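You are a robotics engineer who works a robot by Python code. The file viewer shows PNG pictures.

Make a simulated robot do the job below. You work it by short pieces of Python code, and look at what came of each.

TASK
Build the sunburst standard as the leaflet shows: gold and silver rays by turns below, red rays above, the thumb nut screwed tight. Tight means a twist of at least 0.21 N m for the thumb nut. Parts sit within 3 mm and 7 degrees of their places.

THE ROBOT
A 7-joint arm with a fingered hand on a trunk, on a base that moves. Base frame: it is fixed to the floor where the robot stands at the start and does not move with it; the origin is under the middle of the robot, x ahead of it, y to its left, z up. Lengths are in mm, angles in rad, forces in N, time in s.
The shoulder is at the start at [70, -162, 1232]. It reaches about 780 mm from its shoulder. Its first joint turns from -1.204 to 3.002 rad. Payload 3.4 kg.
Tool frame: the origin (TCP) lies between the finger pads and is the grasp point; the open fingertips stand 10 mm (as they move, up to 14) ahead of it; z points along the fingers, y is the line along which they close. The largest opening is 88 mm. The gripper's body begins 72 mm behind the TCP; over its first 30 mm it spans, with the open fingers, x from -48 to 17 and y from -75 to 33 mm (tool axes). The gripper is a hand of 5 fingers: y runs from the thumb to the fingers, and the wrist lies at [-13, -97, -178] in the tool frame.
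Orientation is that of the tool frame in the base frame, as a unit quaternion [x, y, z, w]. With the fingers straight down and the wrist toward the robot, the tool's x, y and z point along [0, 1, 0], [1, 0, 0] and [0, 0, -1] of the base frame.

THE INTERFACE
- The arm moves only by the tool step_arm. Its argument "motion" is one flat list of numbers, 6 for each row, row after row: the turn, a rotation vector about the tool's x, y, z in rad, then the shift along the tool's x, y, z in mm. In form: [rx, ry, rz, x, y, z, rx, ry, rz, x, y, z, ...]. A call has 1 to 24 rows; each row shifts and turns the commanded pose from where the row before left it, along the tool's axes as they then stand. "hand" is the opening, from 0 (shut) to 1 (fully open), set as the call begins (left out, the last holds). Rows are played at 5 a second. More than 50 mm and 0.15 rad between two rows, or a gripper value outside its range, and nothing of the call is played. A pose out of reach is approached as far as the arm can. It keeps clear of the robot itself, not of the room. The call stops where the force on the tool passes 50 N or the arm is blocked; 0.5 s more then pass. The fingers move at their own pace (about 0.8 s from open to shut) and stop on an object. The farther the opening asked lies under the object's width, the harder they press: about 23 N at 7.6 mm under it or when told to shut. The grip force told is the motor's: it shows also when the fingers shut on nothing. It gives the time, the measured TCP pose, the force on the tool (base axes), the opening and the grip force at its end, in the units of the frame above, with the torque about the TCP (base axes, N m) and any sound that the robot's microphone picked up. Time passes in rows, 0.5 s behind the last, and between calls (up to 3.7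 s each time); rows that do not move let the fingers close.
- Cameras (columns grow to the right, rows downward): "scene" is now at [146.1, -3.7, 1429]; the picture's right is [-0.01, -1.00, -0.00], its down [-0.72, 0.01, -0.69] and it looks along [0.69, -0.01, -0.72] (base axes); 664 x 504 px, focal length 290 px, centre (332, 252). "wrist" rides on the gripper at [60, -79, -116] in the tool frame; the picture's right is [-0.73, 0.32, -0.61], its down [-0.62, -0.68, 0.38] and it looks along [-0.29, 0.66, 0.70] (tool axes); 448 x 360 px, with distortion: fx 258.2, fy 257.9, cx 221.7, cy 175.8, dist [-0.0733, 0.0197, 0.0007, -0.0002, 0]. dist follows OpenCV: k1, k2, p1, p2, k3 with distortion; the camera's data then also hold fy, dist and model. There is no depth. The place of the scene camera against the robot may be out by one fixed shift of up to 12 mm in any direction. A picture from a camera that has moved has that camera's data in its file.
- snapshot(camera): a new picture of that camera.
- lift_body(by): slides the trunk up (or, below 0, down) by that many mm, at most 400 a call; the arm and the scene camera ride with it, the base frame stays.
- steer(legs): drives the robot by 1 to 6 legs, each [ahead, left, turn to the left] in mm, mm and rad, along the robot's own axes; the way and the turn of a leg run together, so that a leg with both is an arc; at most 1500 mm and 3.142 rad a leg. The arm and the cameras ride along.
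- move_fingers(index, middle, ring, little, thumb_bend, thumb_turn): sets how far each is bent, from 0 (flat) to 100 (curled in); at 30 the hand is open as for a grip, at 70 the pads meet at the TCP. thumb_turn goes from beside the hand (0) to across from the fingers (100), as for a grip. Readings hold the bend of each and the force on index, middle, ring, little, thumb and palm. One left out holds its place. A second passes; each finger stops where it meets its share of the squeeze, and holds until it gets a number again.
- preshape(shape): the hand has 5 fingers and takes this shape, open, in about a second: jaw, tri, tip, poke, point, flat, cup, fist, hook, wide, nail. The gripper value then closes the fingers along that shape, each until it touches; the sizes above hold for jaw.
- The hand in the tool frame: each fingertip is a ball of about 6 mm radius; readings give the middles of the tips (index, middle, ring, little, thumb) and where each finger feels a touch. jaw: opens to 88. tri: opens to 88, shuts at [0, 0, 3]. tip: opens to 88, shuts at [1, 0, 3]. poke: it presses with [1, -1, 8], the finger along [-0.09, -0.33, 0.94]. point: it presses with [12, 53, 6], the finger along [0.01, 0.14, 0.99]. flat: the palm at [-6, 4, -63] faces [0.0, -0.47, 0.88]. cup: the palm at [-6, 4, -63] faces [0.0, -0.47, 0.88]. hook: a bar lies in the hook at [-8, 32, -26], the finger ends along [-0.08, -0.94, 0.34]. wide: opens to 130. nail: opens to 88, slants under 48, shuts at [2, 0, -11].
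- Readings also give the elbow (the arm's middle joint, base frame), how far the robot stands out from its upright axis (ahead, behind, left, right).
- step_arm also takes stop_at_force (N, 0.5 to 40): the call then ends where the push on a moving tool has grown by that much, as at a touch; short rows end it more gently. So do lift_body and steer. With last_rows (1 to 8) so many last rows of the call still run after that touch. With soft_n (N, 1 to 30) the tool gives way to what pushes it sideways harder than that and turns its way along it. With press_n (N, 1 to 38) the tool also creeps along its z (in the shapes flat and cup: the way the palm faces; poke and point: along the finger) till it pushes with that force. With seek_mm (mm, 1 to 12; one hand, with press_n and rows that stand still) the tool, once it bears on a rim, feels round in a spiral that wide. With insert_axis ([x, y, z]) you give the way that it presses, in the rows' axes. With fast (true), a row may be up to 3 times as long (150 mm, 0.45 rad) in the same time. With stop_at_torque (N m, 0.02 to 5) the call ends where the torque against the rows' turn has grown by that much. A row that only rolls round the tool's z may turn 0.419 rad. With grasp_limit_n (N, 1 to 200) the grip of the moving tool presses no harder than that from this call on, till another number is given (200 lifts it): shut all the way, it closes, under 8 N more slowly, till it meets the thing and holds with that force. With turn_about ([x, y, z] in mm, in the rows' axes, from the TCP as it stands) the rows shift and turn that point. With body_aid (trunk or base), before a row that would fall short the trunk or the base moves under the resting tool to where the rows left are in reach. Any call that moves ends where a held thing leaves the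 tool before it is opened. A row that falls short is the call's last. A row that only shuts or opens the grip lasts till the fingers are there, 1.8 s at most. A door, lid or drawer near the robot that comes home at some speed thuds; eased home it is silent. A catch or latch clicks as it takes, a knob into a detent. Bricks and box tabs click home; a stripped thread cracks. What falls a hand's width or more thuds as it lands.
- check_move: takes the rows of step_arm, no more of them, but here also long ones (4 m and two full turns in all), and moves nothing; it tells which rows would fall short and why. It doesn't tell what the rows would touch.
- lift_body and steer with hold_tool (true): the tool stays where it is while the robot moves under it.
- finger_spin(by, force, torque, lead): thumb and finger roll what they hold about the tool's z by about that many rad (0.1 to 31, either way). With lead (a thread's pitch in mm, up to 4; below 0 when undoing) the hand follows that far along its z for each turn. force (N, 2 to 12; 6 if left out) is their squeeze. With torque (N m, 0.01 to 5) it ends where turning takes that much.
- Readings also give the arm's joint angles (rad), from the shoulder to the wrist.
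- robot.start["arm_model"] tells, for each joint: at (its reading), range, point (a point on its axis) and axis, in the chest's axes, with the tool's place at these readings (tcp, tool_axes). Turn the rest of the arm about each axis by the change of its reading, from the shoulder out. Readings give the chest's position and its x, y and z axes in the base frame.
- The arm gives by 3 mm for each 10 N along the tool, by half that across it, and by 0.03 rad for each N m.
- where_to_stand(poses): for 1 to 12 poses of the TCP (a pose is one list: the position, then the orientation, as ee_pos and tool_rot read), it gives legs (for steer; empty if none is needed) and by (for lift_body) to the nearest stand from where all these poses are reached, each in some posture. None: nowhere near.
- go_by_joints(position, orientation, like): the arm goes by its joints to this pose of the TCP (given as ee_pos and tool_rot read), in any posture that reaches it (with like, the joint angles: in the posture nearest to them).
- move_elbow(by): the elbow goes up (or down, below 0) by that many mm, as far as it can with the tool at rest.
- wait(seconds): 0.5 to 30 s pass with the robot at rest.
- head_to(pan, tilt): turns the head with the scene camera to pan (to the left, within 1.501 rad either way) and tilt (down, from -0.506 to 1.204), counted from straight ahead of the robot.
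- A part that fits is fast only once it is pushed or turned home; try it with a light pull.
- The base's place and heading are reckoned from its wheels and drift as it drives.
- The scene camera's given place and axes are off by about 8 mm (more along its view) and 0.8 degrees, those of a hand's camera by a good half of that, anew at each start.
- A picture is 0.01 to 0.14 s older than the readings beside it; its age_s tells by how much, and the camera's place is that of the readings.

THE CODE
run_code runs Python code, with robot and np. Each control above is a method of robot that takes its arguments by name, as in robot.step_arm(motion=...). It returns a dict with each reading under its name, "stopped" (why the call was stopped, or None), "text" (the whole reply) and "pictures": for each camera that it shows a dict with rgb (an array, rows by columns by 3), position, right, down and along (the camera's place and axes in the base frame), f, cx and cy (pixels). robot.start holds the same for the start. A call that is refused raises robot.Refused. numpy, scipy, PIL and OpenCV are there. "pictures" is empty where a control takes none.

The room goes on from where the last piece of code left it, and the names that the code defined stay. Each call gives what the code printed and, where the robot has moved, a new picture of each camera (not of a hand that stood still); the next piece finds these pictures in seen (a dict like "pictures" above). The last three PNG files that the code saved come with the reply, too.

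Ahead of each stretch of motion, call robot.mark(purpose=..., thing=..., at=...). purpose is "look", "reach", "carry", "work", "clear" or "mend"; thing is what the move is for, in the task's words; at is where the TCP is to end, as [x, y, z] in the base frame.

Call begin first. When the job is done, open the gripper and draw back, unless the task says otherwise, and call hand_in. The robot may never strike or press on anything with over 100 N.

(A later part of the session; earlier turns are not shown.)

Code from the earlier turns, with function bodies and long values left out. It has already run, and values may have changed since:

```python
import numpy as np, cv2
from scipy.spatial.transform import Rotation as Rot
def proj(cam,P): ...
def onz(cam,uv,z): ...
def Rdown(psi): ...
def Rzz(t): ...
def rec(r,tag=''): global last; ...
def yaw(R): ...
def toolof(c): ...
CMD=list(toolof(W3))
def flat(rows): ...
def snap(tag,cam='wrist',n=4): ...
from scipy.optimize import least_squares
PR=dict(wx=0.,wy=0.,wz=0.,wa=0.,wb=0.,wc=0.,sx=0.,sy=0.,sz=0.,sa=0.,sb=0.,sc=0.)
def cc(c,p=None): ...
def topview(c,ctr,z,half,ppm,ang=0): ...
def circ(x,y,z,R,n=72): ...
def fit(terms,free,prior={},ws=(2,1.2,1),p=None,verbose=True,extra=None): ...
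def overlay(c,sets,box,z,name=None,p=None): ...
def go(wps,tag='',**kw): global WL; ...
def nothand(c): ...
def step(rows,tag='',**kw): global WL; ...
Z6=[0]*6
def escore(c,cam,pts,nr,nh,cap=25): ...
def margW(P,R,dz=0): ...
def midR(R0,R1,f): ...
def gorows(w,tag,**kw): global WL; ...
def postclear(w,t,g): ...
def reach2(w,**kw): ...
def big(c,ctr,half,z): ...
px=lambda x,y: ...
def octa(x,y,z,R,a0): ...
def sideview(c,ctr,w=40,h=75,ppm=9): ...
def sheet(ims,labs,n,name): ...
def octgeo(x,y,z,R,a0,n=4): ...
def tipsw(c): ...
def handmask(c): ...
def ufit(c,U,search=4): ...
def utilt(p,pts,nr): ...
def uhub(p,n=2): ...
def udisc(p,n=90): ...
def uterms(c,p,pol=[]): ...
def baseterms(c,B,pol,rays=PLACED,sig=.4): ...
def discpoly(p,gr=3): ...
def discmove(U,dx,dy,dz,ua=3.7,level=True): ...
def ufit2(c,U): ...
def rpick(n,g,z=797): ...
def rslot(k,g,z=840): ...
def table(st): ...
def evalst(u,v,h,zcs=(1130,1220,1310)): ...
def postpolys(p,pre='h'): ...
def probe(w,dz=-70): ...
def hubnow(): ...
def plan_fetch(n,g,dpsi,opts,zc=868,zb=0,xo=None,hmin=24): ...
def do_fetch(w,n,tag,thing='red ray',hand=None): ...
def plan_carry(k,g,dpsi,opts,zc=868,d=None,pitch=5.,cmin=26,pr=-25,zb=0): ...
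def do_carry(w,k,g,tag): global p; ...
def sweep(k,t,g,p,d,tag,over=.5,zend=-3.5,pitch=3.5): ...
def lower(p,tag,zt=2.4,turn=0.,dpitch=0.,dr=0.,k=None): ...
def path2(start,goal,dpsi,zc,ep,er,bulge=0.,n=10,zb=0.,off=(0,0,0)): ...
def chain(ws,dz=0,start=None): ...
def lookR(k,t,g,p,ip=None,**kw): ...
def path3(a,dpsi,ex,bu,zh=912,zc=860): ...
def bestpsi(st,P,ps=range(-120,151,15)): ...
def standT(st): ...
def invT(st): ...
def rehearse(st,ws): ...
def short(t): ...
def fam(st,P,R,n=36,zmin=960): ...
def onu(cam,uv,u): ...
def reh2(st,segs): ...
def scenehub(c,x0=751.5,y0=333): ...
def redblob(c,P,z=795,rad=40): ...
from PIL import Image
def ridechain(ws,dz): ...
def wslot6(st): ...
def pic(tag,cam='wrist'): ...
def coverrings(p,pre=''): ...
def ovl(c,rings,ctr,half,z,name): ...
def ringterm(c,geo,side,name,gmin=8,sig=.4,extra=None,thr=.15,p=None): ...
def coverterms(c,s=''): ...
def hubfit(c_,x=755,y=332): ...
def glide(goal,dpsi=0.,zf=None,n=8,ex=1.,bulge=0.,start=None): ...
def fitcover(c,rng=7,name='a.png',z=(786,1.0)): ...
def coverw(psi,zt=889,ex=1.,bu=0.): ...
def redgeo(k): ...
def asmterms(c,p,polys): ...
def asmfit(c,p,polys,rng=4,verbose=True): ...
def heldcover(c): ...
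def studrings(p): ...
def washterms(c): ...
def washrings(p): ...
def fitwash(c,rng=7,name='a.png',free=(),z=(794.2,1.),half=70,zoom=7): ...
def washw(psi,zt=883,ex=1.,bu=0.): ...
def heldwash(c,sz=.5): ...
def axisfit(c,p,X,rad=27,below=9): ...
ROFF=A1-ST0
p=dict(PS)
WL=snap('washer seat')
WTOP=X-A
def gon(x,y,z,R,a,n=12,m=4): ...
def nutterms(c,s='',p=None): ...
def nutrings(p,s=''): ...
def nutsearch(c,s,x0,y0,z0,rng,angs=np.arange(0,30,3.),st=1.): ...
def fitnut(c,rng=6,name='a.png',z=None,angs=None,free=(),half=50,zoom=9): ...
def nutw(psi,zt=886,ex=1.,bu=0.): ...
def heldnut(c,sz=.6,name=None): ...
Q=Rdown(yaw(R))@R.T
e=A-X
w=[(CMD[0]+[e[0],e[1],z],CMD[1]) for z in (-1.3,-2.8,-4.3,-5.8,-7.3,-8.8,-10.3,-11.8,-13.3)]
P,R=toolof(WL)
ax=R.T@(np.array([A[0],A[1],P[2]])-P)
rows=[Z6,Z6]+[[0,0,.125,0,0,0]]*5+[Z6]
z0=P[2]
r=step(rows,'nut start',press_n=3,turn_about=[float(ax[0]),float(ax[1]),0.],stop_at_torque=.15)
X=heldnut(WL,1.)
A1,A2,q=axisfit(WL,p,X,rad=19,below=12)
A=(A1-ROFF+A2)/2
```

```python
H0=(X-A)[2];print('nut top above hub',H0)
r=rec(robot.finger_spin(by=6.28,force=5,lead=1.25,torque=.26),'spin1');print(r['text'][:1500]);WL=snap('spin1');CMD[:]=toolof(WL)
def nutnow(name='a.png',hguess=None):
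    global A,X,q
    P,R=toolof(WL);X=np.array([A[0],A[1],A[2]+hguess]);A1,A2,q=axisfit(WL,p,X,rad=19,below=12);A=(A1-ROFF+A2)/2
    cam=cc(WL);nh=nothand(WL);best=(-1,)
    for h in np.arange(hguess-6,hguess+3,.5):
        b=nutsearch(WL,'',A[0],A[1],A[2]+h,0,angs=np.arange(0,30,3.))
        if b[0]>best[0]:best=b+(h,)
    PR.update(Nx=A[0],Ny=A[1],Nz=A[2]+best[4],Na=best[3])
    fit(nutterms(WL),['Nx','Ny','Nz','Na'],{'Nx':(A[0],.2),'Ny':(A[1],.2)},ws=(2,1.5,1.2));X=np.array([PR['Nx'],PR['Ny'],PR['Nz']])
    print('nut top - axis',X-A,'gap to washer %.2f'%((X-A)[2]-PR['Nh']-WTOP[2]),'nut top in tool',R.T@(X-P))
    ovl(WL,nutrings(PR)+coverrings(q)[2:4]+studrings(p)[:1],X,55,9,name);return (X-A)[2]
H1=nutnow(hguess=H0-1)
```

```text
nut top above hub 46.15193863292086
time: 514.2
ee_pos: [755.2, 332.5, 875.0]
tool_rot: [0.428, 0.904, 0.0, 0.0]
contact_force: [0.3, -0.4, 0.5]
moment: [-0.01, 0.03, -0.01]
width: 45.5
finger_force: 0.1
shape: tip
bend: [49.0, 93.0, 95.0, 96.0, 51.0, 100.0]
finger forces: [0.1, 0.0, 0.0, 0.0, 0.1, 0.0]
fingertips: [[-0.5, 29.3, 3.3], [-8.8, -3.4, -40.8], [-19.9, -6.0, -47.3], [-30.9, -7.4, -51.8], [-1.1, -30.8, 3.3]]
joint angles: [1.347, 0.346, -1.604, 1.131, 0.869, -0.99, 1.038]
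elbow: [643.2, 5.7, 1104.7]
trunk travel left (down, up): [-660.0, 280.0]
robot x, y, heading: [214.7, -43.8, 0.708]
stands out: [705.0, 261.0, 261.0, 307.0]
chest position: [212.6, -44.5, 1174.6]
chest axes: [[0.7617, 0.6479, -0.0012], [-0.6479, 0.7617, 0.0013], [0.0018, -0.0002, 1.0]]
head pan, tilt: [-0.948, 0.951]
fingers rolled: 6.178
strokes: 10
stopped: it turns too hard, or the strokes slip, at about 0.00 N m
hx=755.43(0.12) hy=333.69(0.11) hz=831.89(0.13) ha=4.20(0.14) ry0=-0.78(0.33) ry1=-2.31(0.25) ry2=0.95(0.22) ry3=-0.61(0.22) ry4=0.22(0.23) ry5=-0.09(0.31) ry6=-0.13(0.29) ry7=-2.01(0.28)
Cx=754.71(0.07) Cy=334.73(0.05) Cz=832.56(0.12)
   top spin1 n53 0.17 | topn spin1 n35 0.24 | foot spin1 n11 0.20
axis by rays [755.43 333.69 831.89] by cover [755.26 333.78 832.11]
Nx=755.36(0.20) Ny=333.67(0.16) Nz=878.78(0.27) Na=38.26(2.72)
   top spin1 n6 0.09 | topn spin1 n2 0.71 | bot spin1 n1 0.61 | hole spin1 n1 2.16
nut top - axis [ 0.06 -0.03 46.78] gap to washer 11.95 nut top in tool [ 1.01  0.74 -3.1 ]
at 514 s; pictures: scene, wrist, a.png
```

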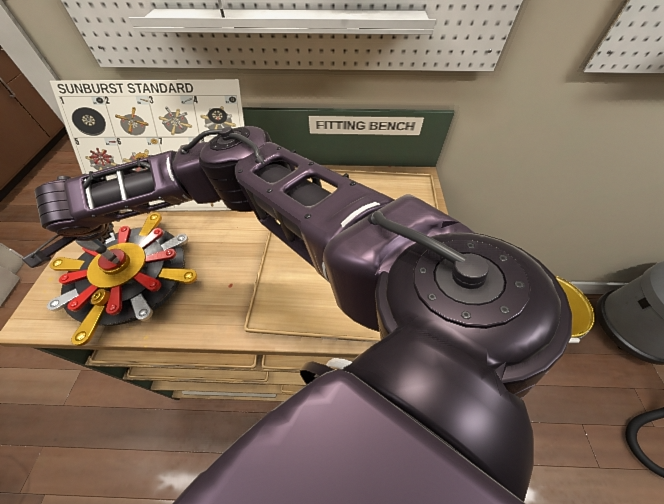

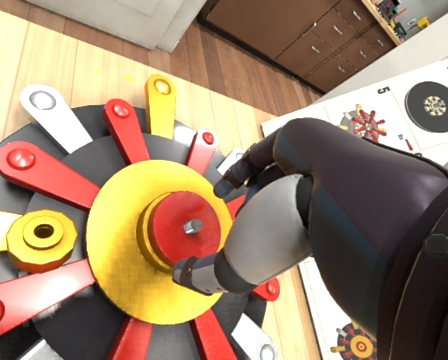

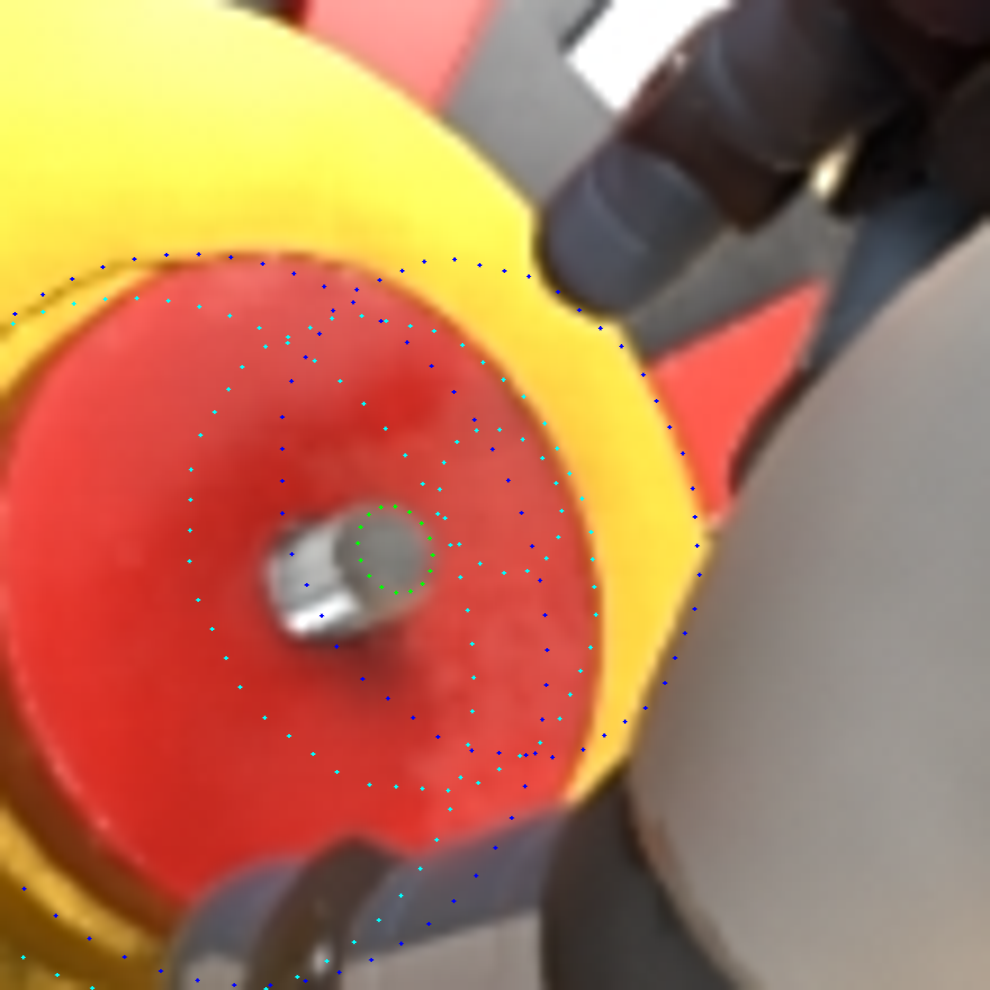

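```python
WF=WL
Image.fromarray(WL['rgb'][185:300,0:115]).resize((1035,1035),Image.BICUBIC).save('a.png')
s_=snap('fall','scene',6)
Image.fromarray(s_['rgb'][230:350,40:160]).resize((1080,1080),Image.BICUBIC).save('b.png')
o=Image.new('RGB',(1400,700))
o.paste(Image.fromarray(pic('R7 lay')['rgb'][50:190,308:448]).resize((700,700),Image.BICUBIC),(0,0))
o.paste(Image.fromarray(pic('R7 clear')['rgb'][5:95,175:265]).resize((700,700),Image.BICUBIC),(700,0))
o.save('c.png')
```

```text
at 514 s; pictures: a.png, b.png, c.png
```

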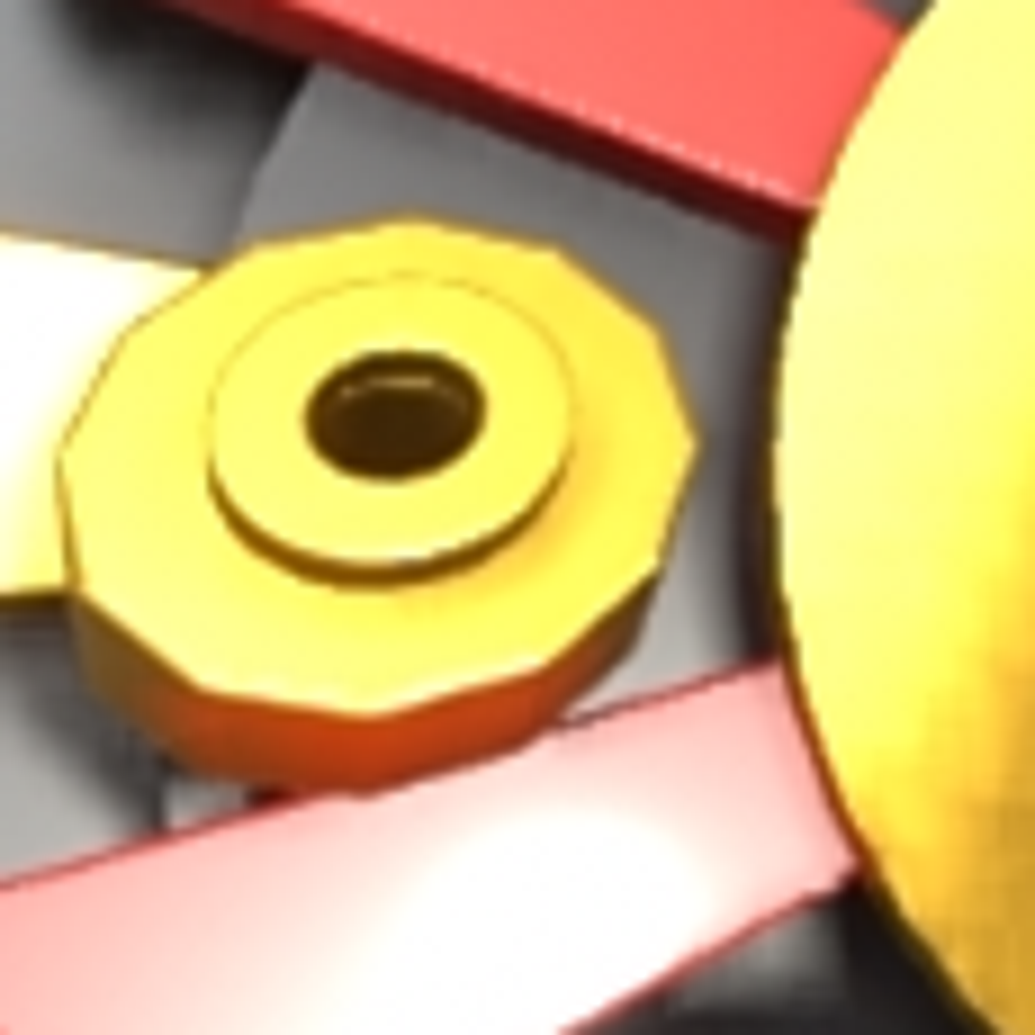

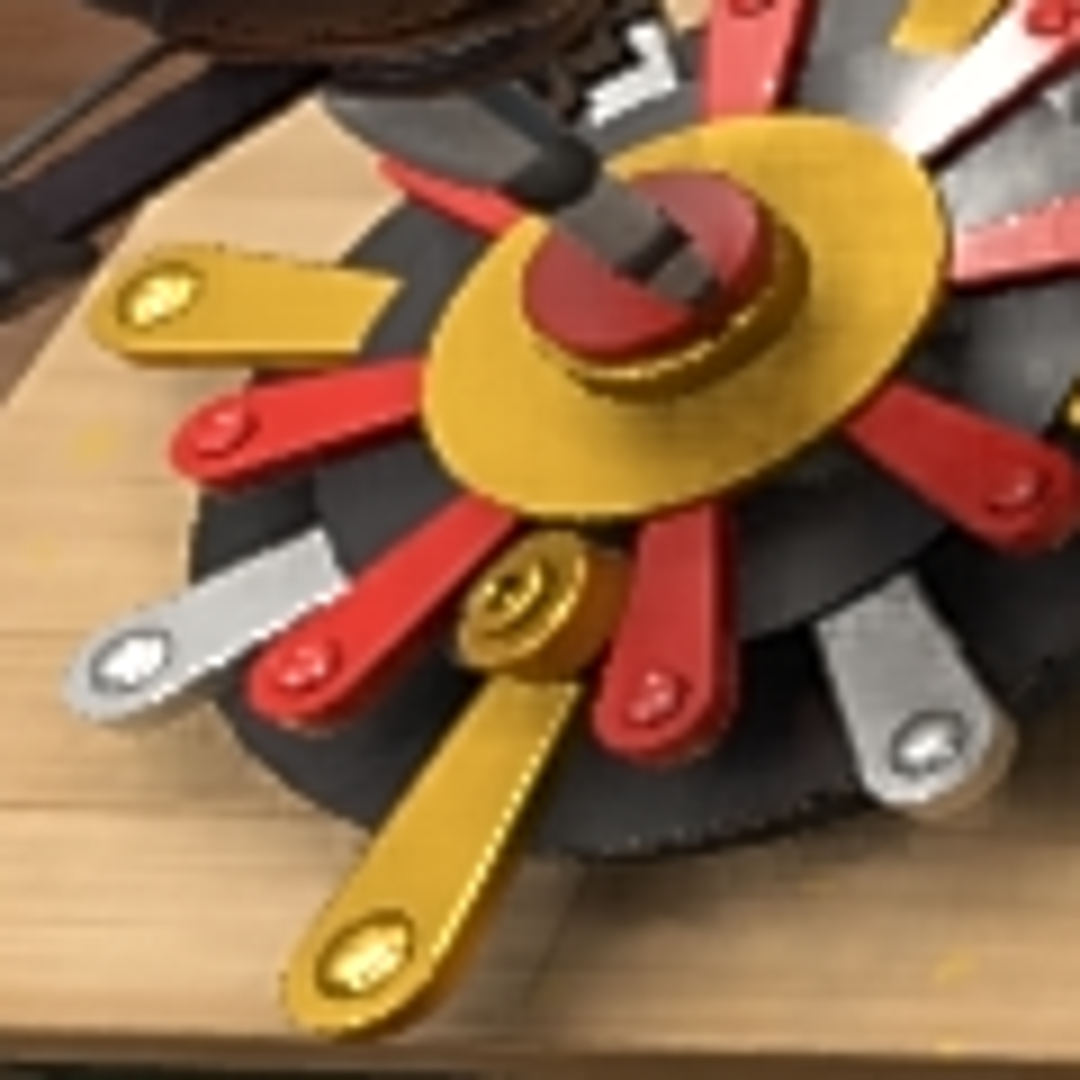

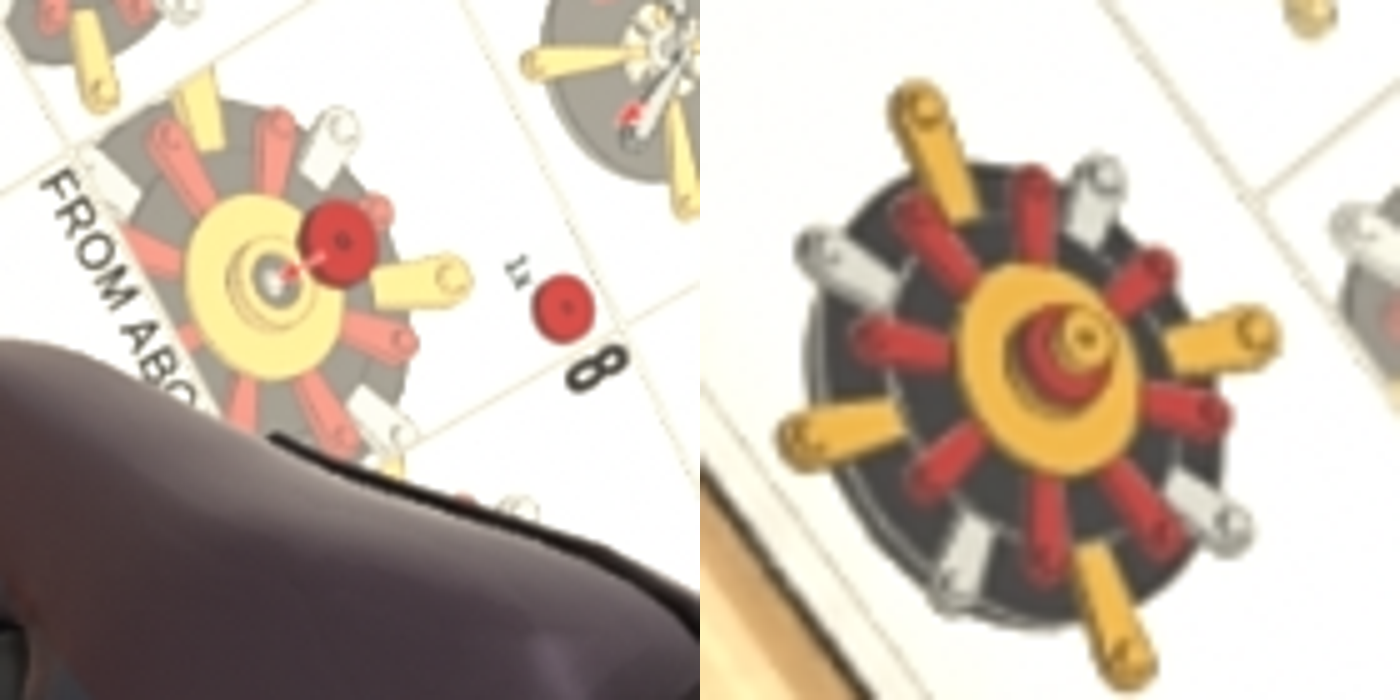

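```python
def nutframe(p):
    """origin: centre of the boss-side face of the knurl; z toward the boss"""
    M=Rot.from_rotvec(np.radians([p['Fa'],p['Fb'],0])).as_matrix()@Rzz(np.radians(p['Fc']));return np.array([p['Fx'],p['Fy'],p['Fz']]),M
def tf(p,g):
    O,M=nutframe(p);return O+g[0]@M.T,g[1]@M.T
FG={'k0':lambda p:tf(p,gon(0,0,0,p['NR'],0)),'k1':lambda p:tf(p,gon(0,0,-p['Nh'],p['NR'],0)),'b0':lambda p:tf(p,circ(0,0,0,p['Br'],30)),'b1':lambda p:tf(p,circ(0,0,p['Bh'],p['Br'],30)),'h':lambda p:tf(p,circ(0,0,p['Bh'],p['Bb'],20))}
def frings(p):return [(FG[k](p)[0],c) for k,c in (('k0',(0,0,255)),('k1',(0,255,255)),('b0',(0,200,0)),('b1',(255,0,0)),('h',(255,0,255)))]
# hand-picked corners in the zoomed picture (9x, origin 0,185)
zp=lambda l:np.array(l,float)/9-.5+[0,185]
corners=zp([(700,440),(660,320),(560,248),(412,213),(252,243),(125,330),(55,455),(80,595),(200,692),(372,716),(545,665),(662,567)])
lowc={8:(190,765),9:(362,797),10:(530,745),11:(635,655)}
cam=cc(WF)
PR.update(NR=16.3,Nh=11.5,Br=9.3,Bh=3.,Bb=4.6)
def res(x,sg):
    q=dict(PR);q.update(Fx=x[0],Fy=x[1],Fz=x[2],Fa=x[3],Fb=x[4],Fc=x[5],Nh=x[6]);O,M=nutframe(q)
    t=np.radians(15+sg*30*np.arange(12));V=np.c_[np.cos(t),np.sin(t),0*t]*q['NR']
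    r=(proj(cam,O+V@M.T)-corners).ravel()
    r2=(proj(cam,O+(V[list(lowc)]-[0,0,q['Nh']])@M.T)-zp(list(lowc.values()))).ravel()
    return np.r_[r,r2*.6,(x[6]-11.5)/2]
X0=onz(cam,corners.mean(0),838) if True else None;X0=np.ravel(X0);print(X0)
sols=[]
for sg in (1,-1):
    for c0 in range(0,360,60):
        for a0,b0 in ((0,0),(20,0),(-20,0),(0,20),(0,-20)):
            so=least_squares(res,[*X0,a0,b0,c0,11.5],args=(sg,));sols.append((round(so.cost,2),sg,so.x.round(1)))
sols.sort(key=lambda s:s[0]);seen_=set()
for s in sols:
    if s[0] not in seen_:seen_.add(s[0]);print(s)
    if len(seen_)>3:break
x=sols[0][2];PR.update(Fx=x[0],Fy=x[1],Fz=x[2],Fa=x[3],Fb=x[4],Fc=x[5],Nh=x[6])
overlay(WF,frings(PR),(0,185,115,300),9,'a.png')
```

```text
[680.27 353.88 838.  ]
(np.float64(1.65), 1, array([681.2, 354.8, 835. , -16.1,   0.7, -30.1,  11.6]))
(np.float64(16.51), -1, array([681.3, 354.7, 832.5, 201.5, -79.7, -44.7,   9.9]))
(np.float64(50.63), -1, array([ 680.9,  354.2,  837. , -195.7,   23.9,  -13.6,   -5.9]))
at 514 s; pictures: a.png
```

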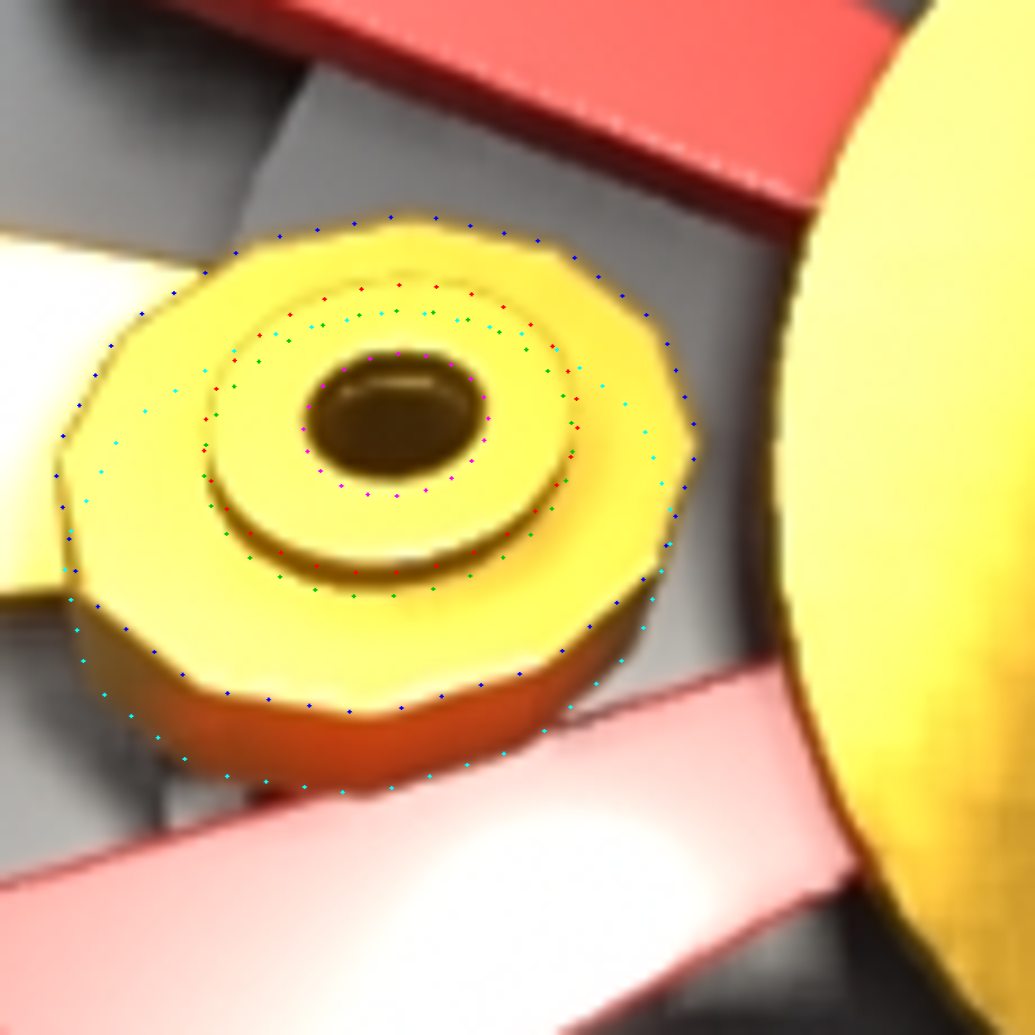

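```python
PF=dict(p);AF=A.copy();print(AF)
def fterms(c,p=None):
    p=p or PR
    return ringterm(c,FG['k0'],0,'k0',p=p)+ringterm(c,FG['k1'],1,'k1',thr=.2,p=p,sig=.6)+ringterm(c,FG['b0'],1,'b0',thr=.25,p=p)+ringterm(c,FG['b1'],-1,'b1',thr=-.1,p=p,gmin=3)+ringterm(c,FG['h'],0,'h',p=p)
PR.update(Bh=3.9)
fit(fterms(WF),['Fx','Fy','Fz','Fa','Fb','Fc','Nh','Br','Bh','Bb'],{},ws=(1.5,1.2,1))
O,M=nutframe(PR);t=np.radians(15+30*np.arange(12));V=np.c_[np.cos(t),np.sin(t),0*t]*PR['NR']
bot=O+(V-[0,0,PR['Nh']])@M.T;top=O+V@M.T
print('bottom corners rel hub top',(bot[:,2]-AF[2]).round(1));print('r',np.hypot(*(bot[:,:2]-AF[:2]).T).round(1));print('ang',np.degrees(np.arctan2(bot[:,1]-AF[1],bot[:,0]-AF[0])).round(0))
overlay(WF,frings(PR),(0,185,115,300),9,'a.png')
im=topview(WF,O,AF[2],60,8,ang=0);(im if isinstance(im,Image.Image) else Image.fromarray(im)).save('b.png')
ph=dict(PF);scenehub
```

```text
[755.3  333.69 832.  ]
Fx=681.14(0.08) Fy=354.83(0.11) Fz=833.76(0.57) Fa=-16.71(0.58) Fb=1.79(0.48) Fc=-29.93(0.79) Nh=11.75(0.45) Br=8.76(0.06) Bh=4.50(0.18) Bb=4.40(0.05)
   k0 spin1 n47 0.25 | k1 spin1 n15 0.16 | b0 spin1 n8 0.10 | b1 spin1 n18 0.12 | h spin1 n20 0.26
bottom corners rel hub top [ -8.8 -11.2 -13.2 -14.1 -13.9 -12.4 -10.2  -7.8  -5.8  -4.8  -5.1  -6.5]
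r [60.3 62.7 69.3 77.7 85.4 90.8 92.9 91.3 86.2 78.7 70.3 63.3]
ang [167. 160. 155. 155. 157. 161. 166. 171. 176. 178. 178. 174.]
at 514 s; pictures: a.png, b.png
```

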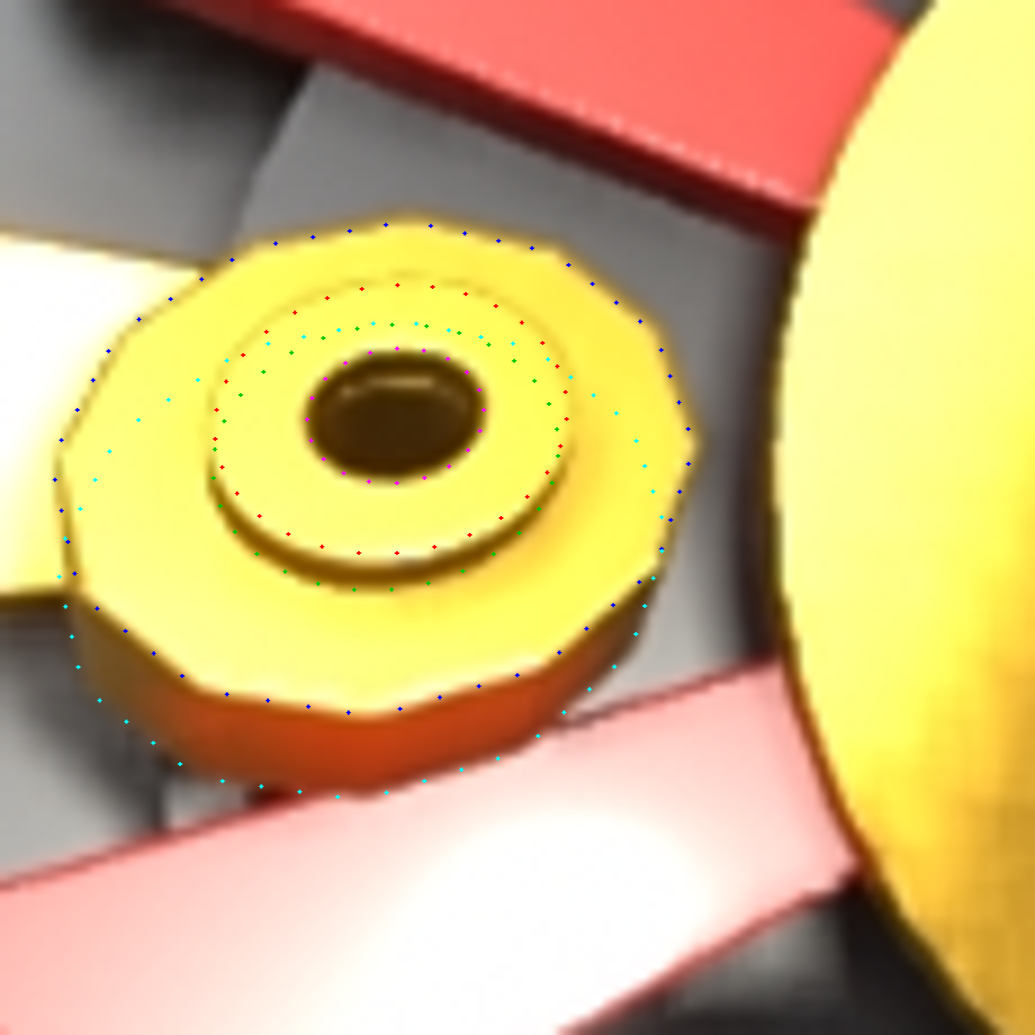

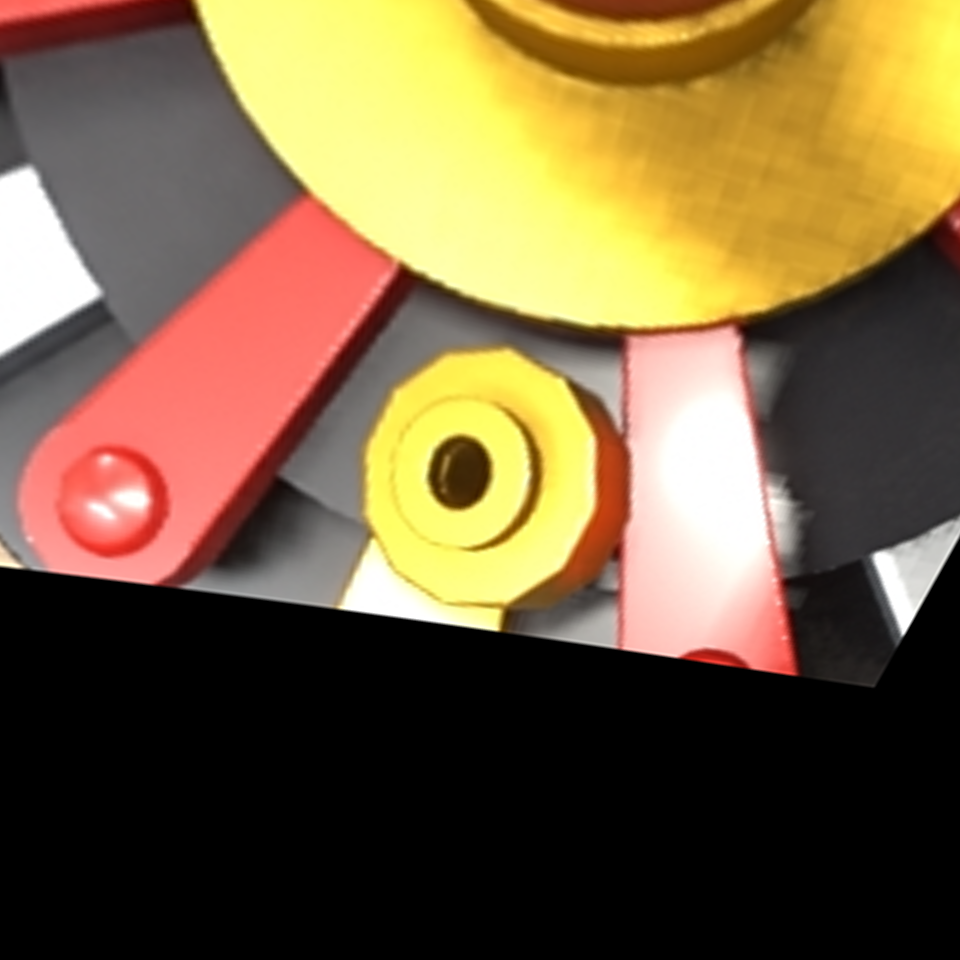

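```python
PR.update(NR=15.85,Nh=11.3,Br=8.9,Bh=4.1,Bb=4.3,Fz=839.)
fit(fterms(WF),['Fx','Fy','Fz','Fa','Fb','Fc','Nh','Bh','NR','Bb'],{},ws=(1.5,1.2,1),extra=lambda q:[(q['Fz']-q['Nh']*.958-q['NR']*np.sin(np.radians(np.hypot(q['Fa'],q['Fb'])))*.98-(AF[2]-8.2))/.2])
O,M=nutframe(PR);NC=O-M[:,2]*PR['Nh']/2;print('knurl centre',NC,'axis',M[:,2])
def Rt(psi,pit=0.,lean=0.):return Rdown(np.radians(psi))@Rot.from_euler('XY',[pit,lean],degrees=True).as_matrix()
PV=np.array([0,-1.,3.])
for psi in (90,105,120):
    print('pick',psi,[(b,round(float(margW(NC-Rt(psi,15,b)@PV,Rt(psi,15,b),0)),2)) for b in (0,-15,-25,-35,-45,15,30)])
for pos in ((775,22),(720,36),(670,50)):
    for psi in (-17,-5,):
        print('rim',pos,psi,[(b,round(float(margW(np.array([*pos,803.]),Rt(psi,0,b),0)),2)) for b in (-45,-30,0,20,30,40,50)])
for pos in ((720,-40),(760,-100)):
    for psi in (30,60,90):
        print('floor',pos,psi,[(b,round(float(margW(np.array([*pos,803.]),Rt(psi,0,b),0)),2)) for b in (-45,-30,0,20,30,40,50)])
```

```text
Fx=680.57(0.05) Fy=353.97(0.06) Fz=838.77(0.33) Fa=-18.65(0.56) Fb=2.29(0.50) Fc=-30.24(0.84) Nh=10.47(0.35) Bh=3.78(0.15) NR=15.97(0.07) Bb=4.32(0.05)
   k0 spin1 n47 0.32 | k1 spin1 n15 0.42 | b0 spin1 n8 0.41 | b1 spin1 n16 0.73 | h spin1 n20 0.21
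knurl centre [680.37 352.29 833.82] axis [0.04 0.32 0.95]
pick 90 [(0, 0.29), (-15, 0.56), (-25, 0.55), (-35, 0.52), (-45, 0.41), (15, 0.0), (30, 0.0)]
pick 105 [(0, 0.0), (-15, 0.59), (-25, 0.62), (-35, 0.62), (-45, 0.58), (15, 0.0), (30, 0.0)]
pick 120 [(0, 0.0), (-15, 0.59), (-25, 0.67), (-35, 0.72), (-45, 0.72), (15, 0.0), (30, 0.0)]
rim (775, 22) -17 [(-45, 0.0), (-30, 0.04), (0, 0.19), (20, 0.32), (30, 0.38), (40, 0.52), (50, 0.62)]
rim (775, 22) -5 [(-45, 0.0), (-30, 0.05), (0, 0.26), (20, 0.5), (30, 0.61), (40, 0.64), (50, 0.71)]
rim (720, 36) -17 [(-45, 0.0), (-30, 0.01), (0, 0.08), (20, 0.16), (30, 0.19), (40, 0.38), (50, 0.46)]
rim (720, 36) -5 [(-45, 0.0), (-30, 0.0), (0, 0.13), (20, 0.31), (30, 0.43), (40, 0.46), (50, 0.53)]
rim (670, 50) -17 [(-45, 0.0), (-30, 0.0), (0, 0.03), (20, 0.01), (30, 0.02), (40, 0.22), (50, 0.35)]
rim (670, 50) -5 [(-45, 0.0), (-30, 0.0), (0, 0.04), (20, 0.13), (30, 0.26), (40, 0.33), (50, 0.39)]
floor (720, -40) 30 [(-45, 0.0), (-30, 0.02), (0, 0.41), (20, 0.57), (30, 0.67), (40, 0.79), (50, 0.93)]
floor (720, -40) 60 [(-45, 0.29), (-30, 0.34), (0, 0.56), (20, 0.83), (30, 0.79), (40, 0.65), (50, 0.42)]
floor (720, -40) 90 [(-45, 0.4), (-30, 0.46), (0, 0.77), (20, 0.58), (30, 0.39), (40, 0.16), (50, 0.0)]
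floor (760, -100) 30 [(-45, 0.0), (-30, 0.18), (0, 0.57), (20, 0.59), (30, 0.9), (40, 0.96), (50, 0.74)]
floor (760, -100) 60 [(-45, 0.43), (-30, 0.47), (0, 0.76), (20, 0.84), (30, 0.61), (40, 0.37), (50, 0.07)]
floor (760, -100) 90 [(-45, 0.57), (-30, 0.62), (0, 0.8), (20, 0.38), (30, 0.13), (40, 0.0), (50, 0.0)]
at 514 s; pictures: none, as the robot has not moved
```

```python
def nutgrip(lean,up_=1.8,near_psi=118):
    O,M=nutframe(PR);ax=M[:,2];C=O-ax*(PR['Nh']/2-up_)
    ns=[M@np.array([np.cos(t),np.sin(t),0]) for t in np.radians(30*np.arange(12))]
    y=max(ns,key=lambda n:n@np.array([np.cos(np.radians(near_psi)),np.sin(np.radians(near_psi)),0]))
    R0=np.c_[np.cross(y,-ax),y,-ax];R=R0@Rot.from_euler('y',lean,degrees=True).as_matrix()
    return C-R@PV,R
def slerpw(a,b,fs,zf=None,fr=None,bul=np.zeros(3)):
    w=[]
    for f in fs:
        P=a[0]+(b[0]-a[0])*f+bul*np.sin(np.pi*f)
        if zf:P[2]=zf(f)
        w.append((P,midR(a[1],b[1],fr(f) if fr else f)))
    return w
G=nutgrip(-35);print(G[0],np.degrees(yaw(G[1])),G[1].round(2))
pre=(G[0]-G[1][:,2]*12+[0,0,12],G[1]);CMD[:]=toolof(WL);st=(CMD[0]+[0,0,16],CMD[1])
w=[st]+slerpw(st,pre,np.linspace(0,1,9)[1:],zf=lambda f:np.interp(f,[0,.5,.75,.875,1],[891,892,880,870,pre[0][2]]))
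print(reach2(w+[G]),[round(float(margW(P,R,0)),2) for P,R in w])
HP=np.array([[0,27,10],[0,-29,10],[0,-45,-15],[0,45,-25],[-35,-7,-45],[-48,0,-60],[-20,-60,-60],[17,-57,-45],[60,-79,-116],[85,-79,-116],[-48,-75,-75]],float)
for P,R in w+[G]:
    X_=P+HP@R.T;r_=np.hypot(*(X_[:,:2]-AF[:2]).T);top=np.where(r_<12,867,np.where(r_<33,856,np.where(r_<62,838,np.where(r_<115,835,820))));print((X_[:,2]-top).round(0))
```

```text
[678.55 353.68 837.92] 121.27297088130761 [[-0.73 -0.5   0.46]
 [-0.56  0.83  0.  ]
 [-0.39 -0.26 -0.89]]
(13, 'every row is in reach') [0.57, 0.61, 0.62, 0.63, 0.65, 0.67, 0.68, 0.68, 0.67]
[ 26.  26.  69.  79.  99. 114. 117.  99. 173. 188. 132.]
[ 25.  43.  68.  78.  82. 116. 117. 100. 168. 181. 134.]
[ 25.  44.  69.  78.  85. 101. 119.  99. 179. 176. 138.]
[ 43.  45.  70.  77.  76.  93. 121.  99. 176. 171. 141.]
[ 43.  46.  71.  79.  89. 106. 123.  99. 174. 167. 146.]
[ 36.  41.  70.  70. 102. 101. 120.  94. 166. 158. 141.]
[ 32.  37.  65.  62.  97. 114. 116.  89. 159. 150. 139.]
[ 21.  29.  58.  49.  90. 107. 109.  81. 149. 140. 133.]
[ 10.  24.  50.  51.  81.  97. 102.  74. 141. 131. 127.]
[-13.  -1.  28.  28.  58.  75.  79.  51. 118. 108. 104.]
at 514 s; pictures: scene, wrist
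```

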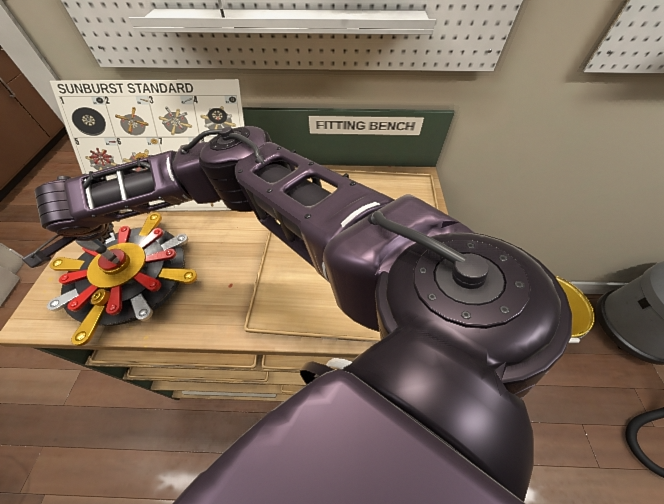

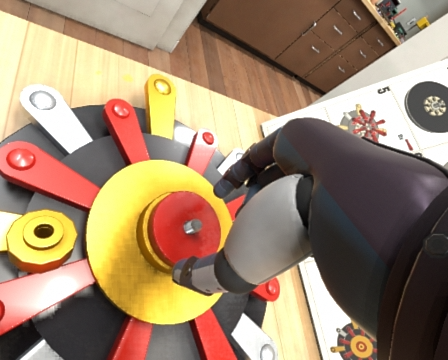

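```python
robot.mark(purpose='mend',thing='thumb nut',at=[float(x) for x in G[0]])
r=go(w,'nut pre',vmax=40,wmax=.149,hand=39/88)
def fsearch(c,rng=4,st=.8):
    cam=cc(c);nh=nothand(c);best=(-1,)
    a,b=FG['k0'](PR),FG['k1'](PR);h=FG['h'](PR);near_=((cam['position']-b[0])*b[1]).sum(1)>20
    pts=np.vstack([a[0],b[0][near_],h[0]]);nr=np.vstack([a[1],b[1][near_],h[1]])
    for dx in np.arange(-rng,rng+.01,st):
        for dy in np.arange(-rng,rng+.01,st):
            d=cam['right']*dx+cam['down']*dy;sc=escore(c,cam,pts+d,nr,nh)
            if sc>best[0]:best=(sc,d)
    for k_,v in zip('xyz',best[1]):PR['F'+k_]+=v
def refitF(c,sz=1.5,sa=2.,name='a.png'):
    fsearch(c);pri={k_:(PR[k_],s) for k_,s in (('Fx',sz),('Fy',sz),('Fz',sz),('Fa',sa),('Fb',sa),('Fc',sa))}
    fit(fterms(c),list(pri),pri,ws=(2,1.5,1.2));O,M=nutframe(PR);P,R=toolof(c)
    print('knurl centre in tool',R.T@(O-M[:,2]*PR['Nh']/2-P),'axis in tool',R.T@M[:,2]);ovl(c,frings(PR),O,55,9,name)
if r and not r['stopped']:
    p=dict(PF);pol=[np.vstack([circ(p['hx']-.6,p['hy']+.8,p['hz'],58.5,40)[0],circ(p['hx']-.6,p['hy']+.8,p['hz']+5,58.5,40)[0],circ(p['hx'],p['hy'],p['hz']+24,28,40)[0]]),np.vstack([FG['k0'](PR)[0],FG['k1'](PR)[0]])]
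    asmfit(WL,p,pol,rng=4);dA=np.array([p['hx'],p['hy'],p['hz']])-[PF['hx'],PF['hy'],PF['hz']];print('frame shift',dA)
    for k_,v in zip('xyz',dA):PR['F'+k_]+=v
    refitF(WL)
```

```text
t 517.1 stop None pos [673.9, 353.1, 860.4] psi_b 136.1 F [-0.6, 0.2, -0.6] M [0.01, 0.0, -0.02] w 39.3 ff 0.0 fingers [0.1, 0.1, 0.1, 0.1, 0.1, 0.0] 
  q [1.391, 0.283, -1.73, 1.189, 1.337, -0.794, -0.585] chest z 1175.3 
  true [675.88 352.98 860.8 ] err [ 2.9  -0.65  0.25] rot mrad [ 2.44  1.05 -6.39] tips [0.0, 25.5, 3.4] [-0.3, -26.9, 2.0]
hx=757.67(0.11) hy=333.15(0.22) hz=831.41(0.15) ha=4.11(0.21) ry0=0.00(0.80) ry1=-1.10(0.41) ry2=1.07(0.80) ry3=-1.99(0.32) ry4=-1.07(0.28) ry5=0.75(0.30) ry6=-0.12(0.80) ry7=-2.06(0.80)
frame shift [ 2.24 -0.54 -0.48]
Fx=682.74(0.25) Fy=353.92(0.39) Fz=840.26(0.51) Fa=-16.92(0.39) Fb=0.78(0.47) Fc=-30.57(1.05)
   k0 nut pre n42 0.23 | k1 nut pre n14 1.13 | b0 nut pre n12 0.25 | b1 nut pre n14 0.82 | h nut pre n20 0.59
knurl centre in tool [ 5.19  2.67 25.79] axis in tool [-0.54 -0.01 -0.84]
at 517 s; pictures: scene, wrist, a.png
```

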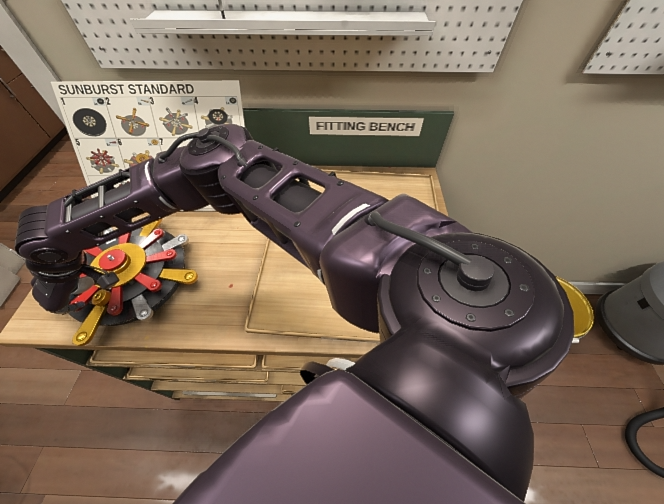

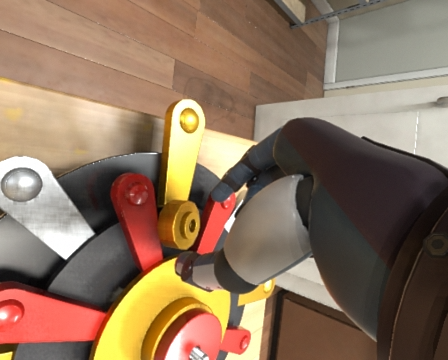

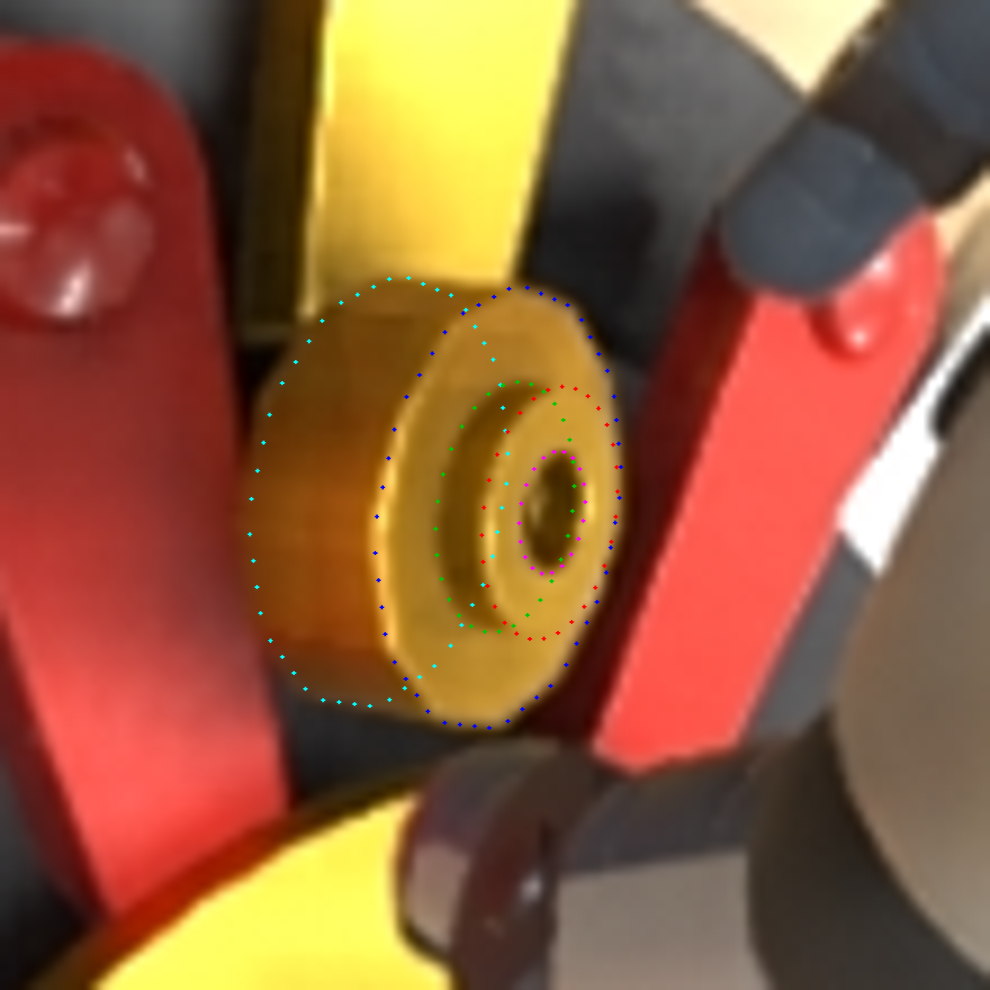

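```python
WF2=WL;PF2=dict(p)
def shifted(key,d):return lambda p:(FG[key](p)[0]-d,FG[key](p)[1])
def fterms2(c,d):
    return ringterm(c,shifted('k0',d),0,'k0')+ringterm(c,shifted('k1',d),1,'k1',thr=.2,sig=.6)+ringterm(c,shifted('b0',d),1,'b0',thr=.25)+ringterm(c,shifted('b1',d),1,'b1',thr=.3,gmin=3,sig=.8)+ringterm(c,shifted('h',d),0,'h')
fit(fterms2(WF,dA)+fterms2(WF2,0*dA),['Fx','Fy','Fz','Fa','Fb','Fc','Nh','Bh','NR','Bb','Br'],{},ws=(2,1.5,1.2,1))
O,M=nutframe(PR);V=np.c_[np.cos(t),np.sin(t),0*t]*PR['NR'];bot=O+(V-[0,0,PR['Nh']])@M.T;print((bot[:,2]-p['hz']).round(1))
ovl(WF2,frings(PR),O,45,11,'a.png');overlay(WF,[(a-dA,b) for a,b in frings(PR)],(0,185,115,300),9,'b.png')
G=nutgrip(-35,up_=1.5);print(G[0]-toolof(WL)[0])
for i,(y,nm) in enumerate(((25.5,'index open'),(-26.9,'thumb open'),(17.5,'index shut'),(-19.5,'thumb shut'))):
    b=G[0]+G[1]@np.array([0,y,3.4 if y>0 else 2.3]);print(nm,(b-[p['hx'],p['hy'],p['hz']]).round(1),'r %.1f'%np.hypot(b[0]-p['hx'],b[1]-p['hy']))
```

```text
Fx=682.28(0.04) Fy=352.88(0.05) Fz=841.40(0.10) Fa=-16.39(0.32) Fb=0.61(0.35) Fc=-30.86(0.72) Nh=11.34(0.17) Bh=3.95(0.10) NR=15.53(0.04) Bb=4.04(0.05) Br=8.50(0.08)
   k0 spin1 n48 0.36 | k1 spin1 n15 0.31 | b0 spin1 n9 0.33 | b1 spin1 n8 0.59 | h spin1 n20 0.36 | k0 nut pre n43 0.33 | k1 nut pre n19 0.68 | b0 nut pre n11 0.23 | b1 nut pre n11 0.40 | h nut pre n20 0.46
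[ 0.1 -2.1 -4.1 -5.2 -5.1 -3.9 -1.9  0.3  2.3  3.4  3.3  2.1]
[  4.39  -0.54 -21.04]
index open [-88.2  40.8  -0.8] r 97.2
thumb open [-63.1  -3.2  12.8] r 63.2
index shut [-84.3  34.1   1.2] r 90.9
thumb shut [-66.7   3.   11.1] r 66.8
at 517 s; pictures: a.png, b.png
```

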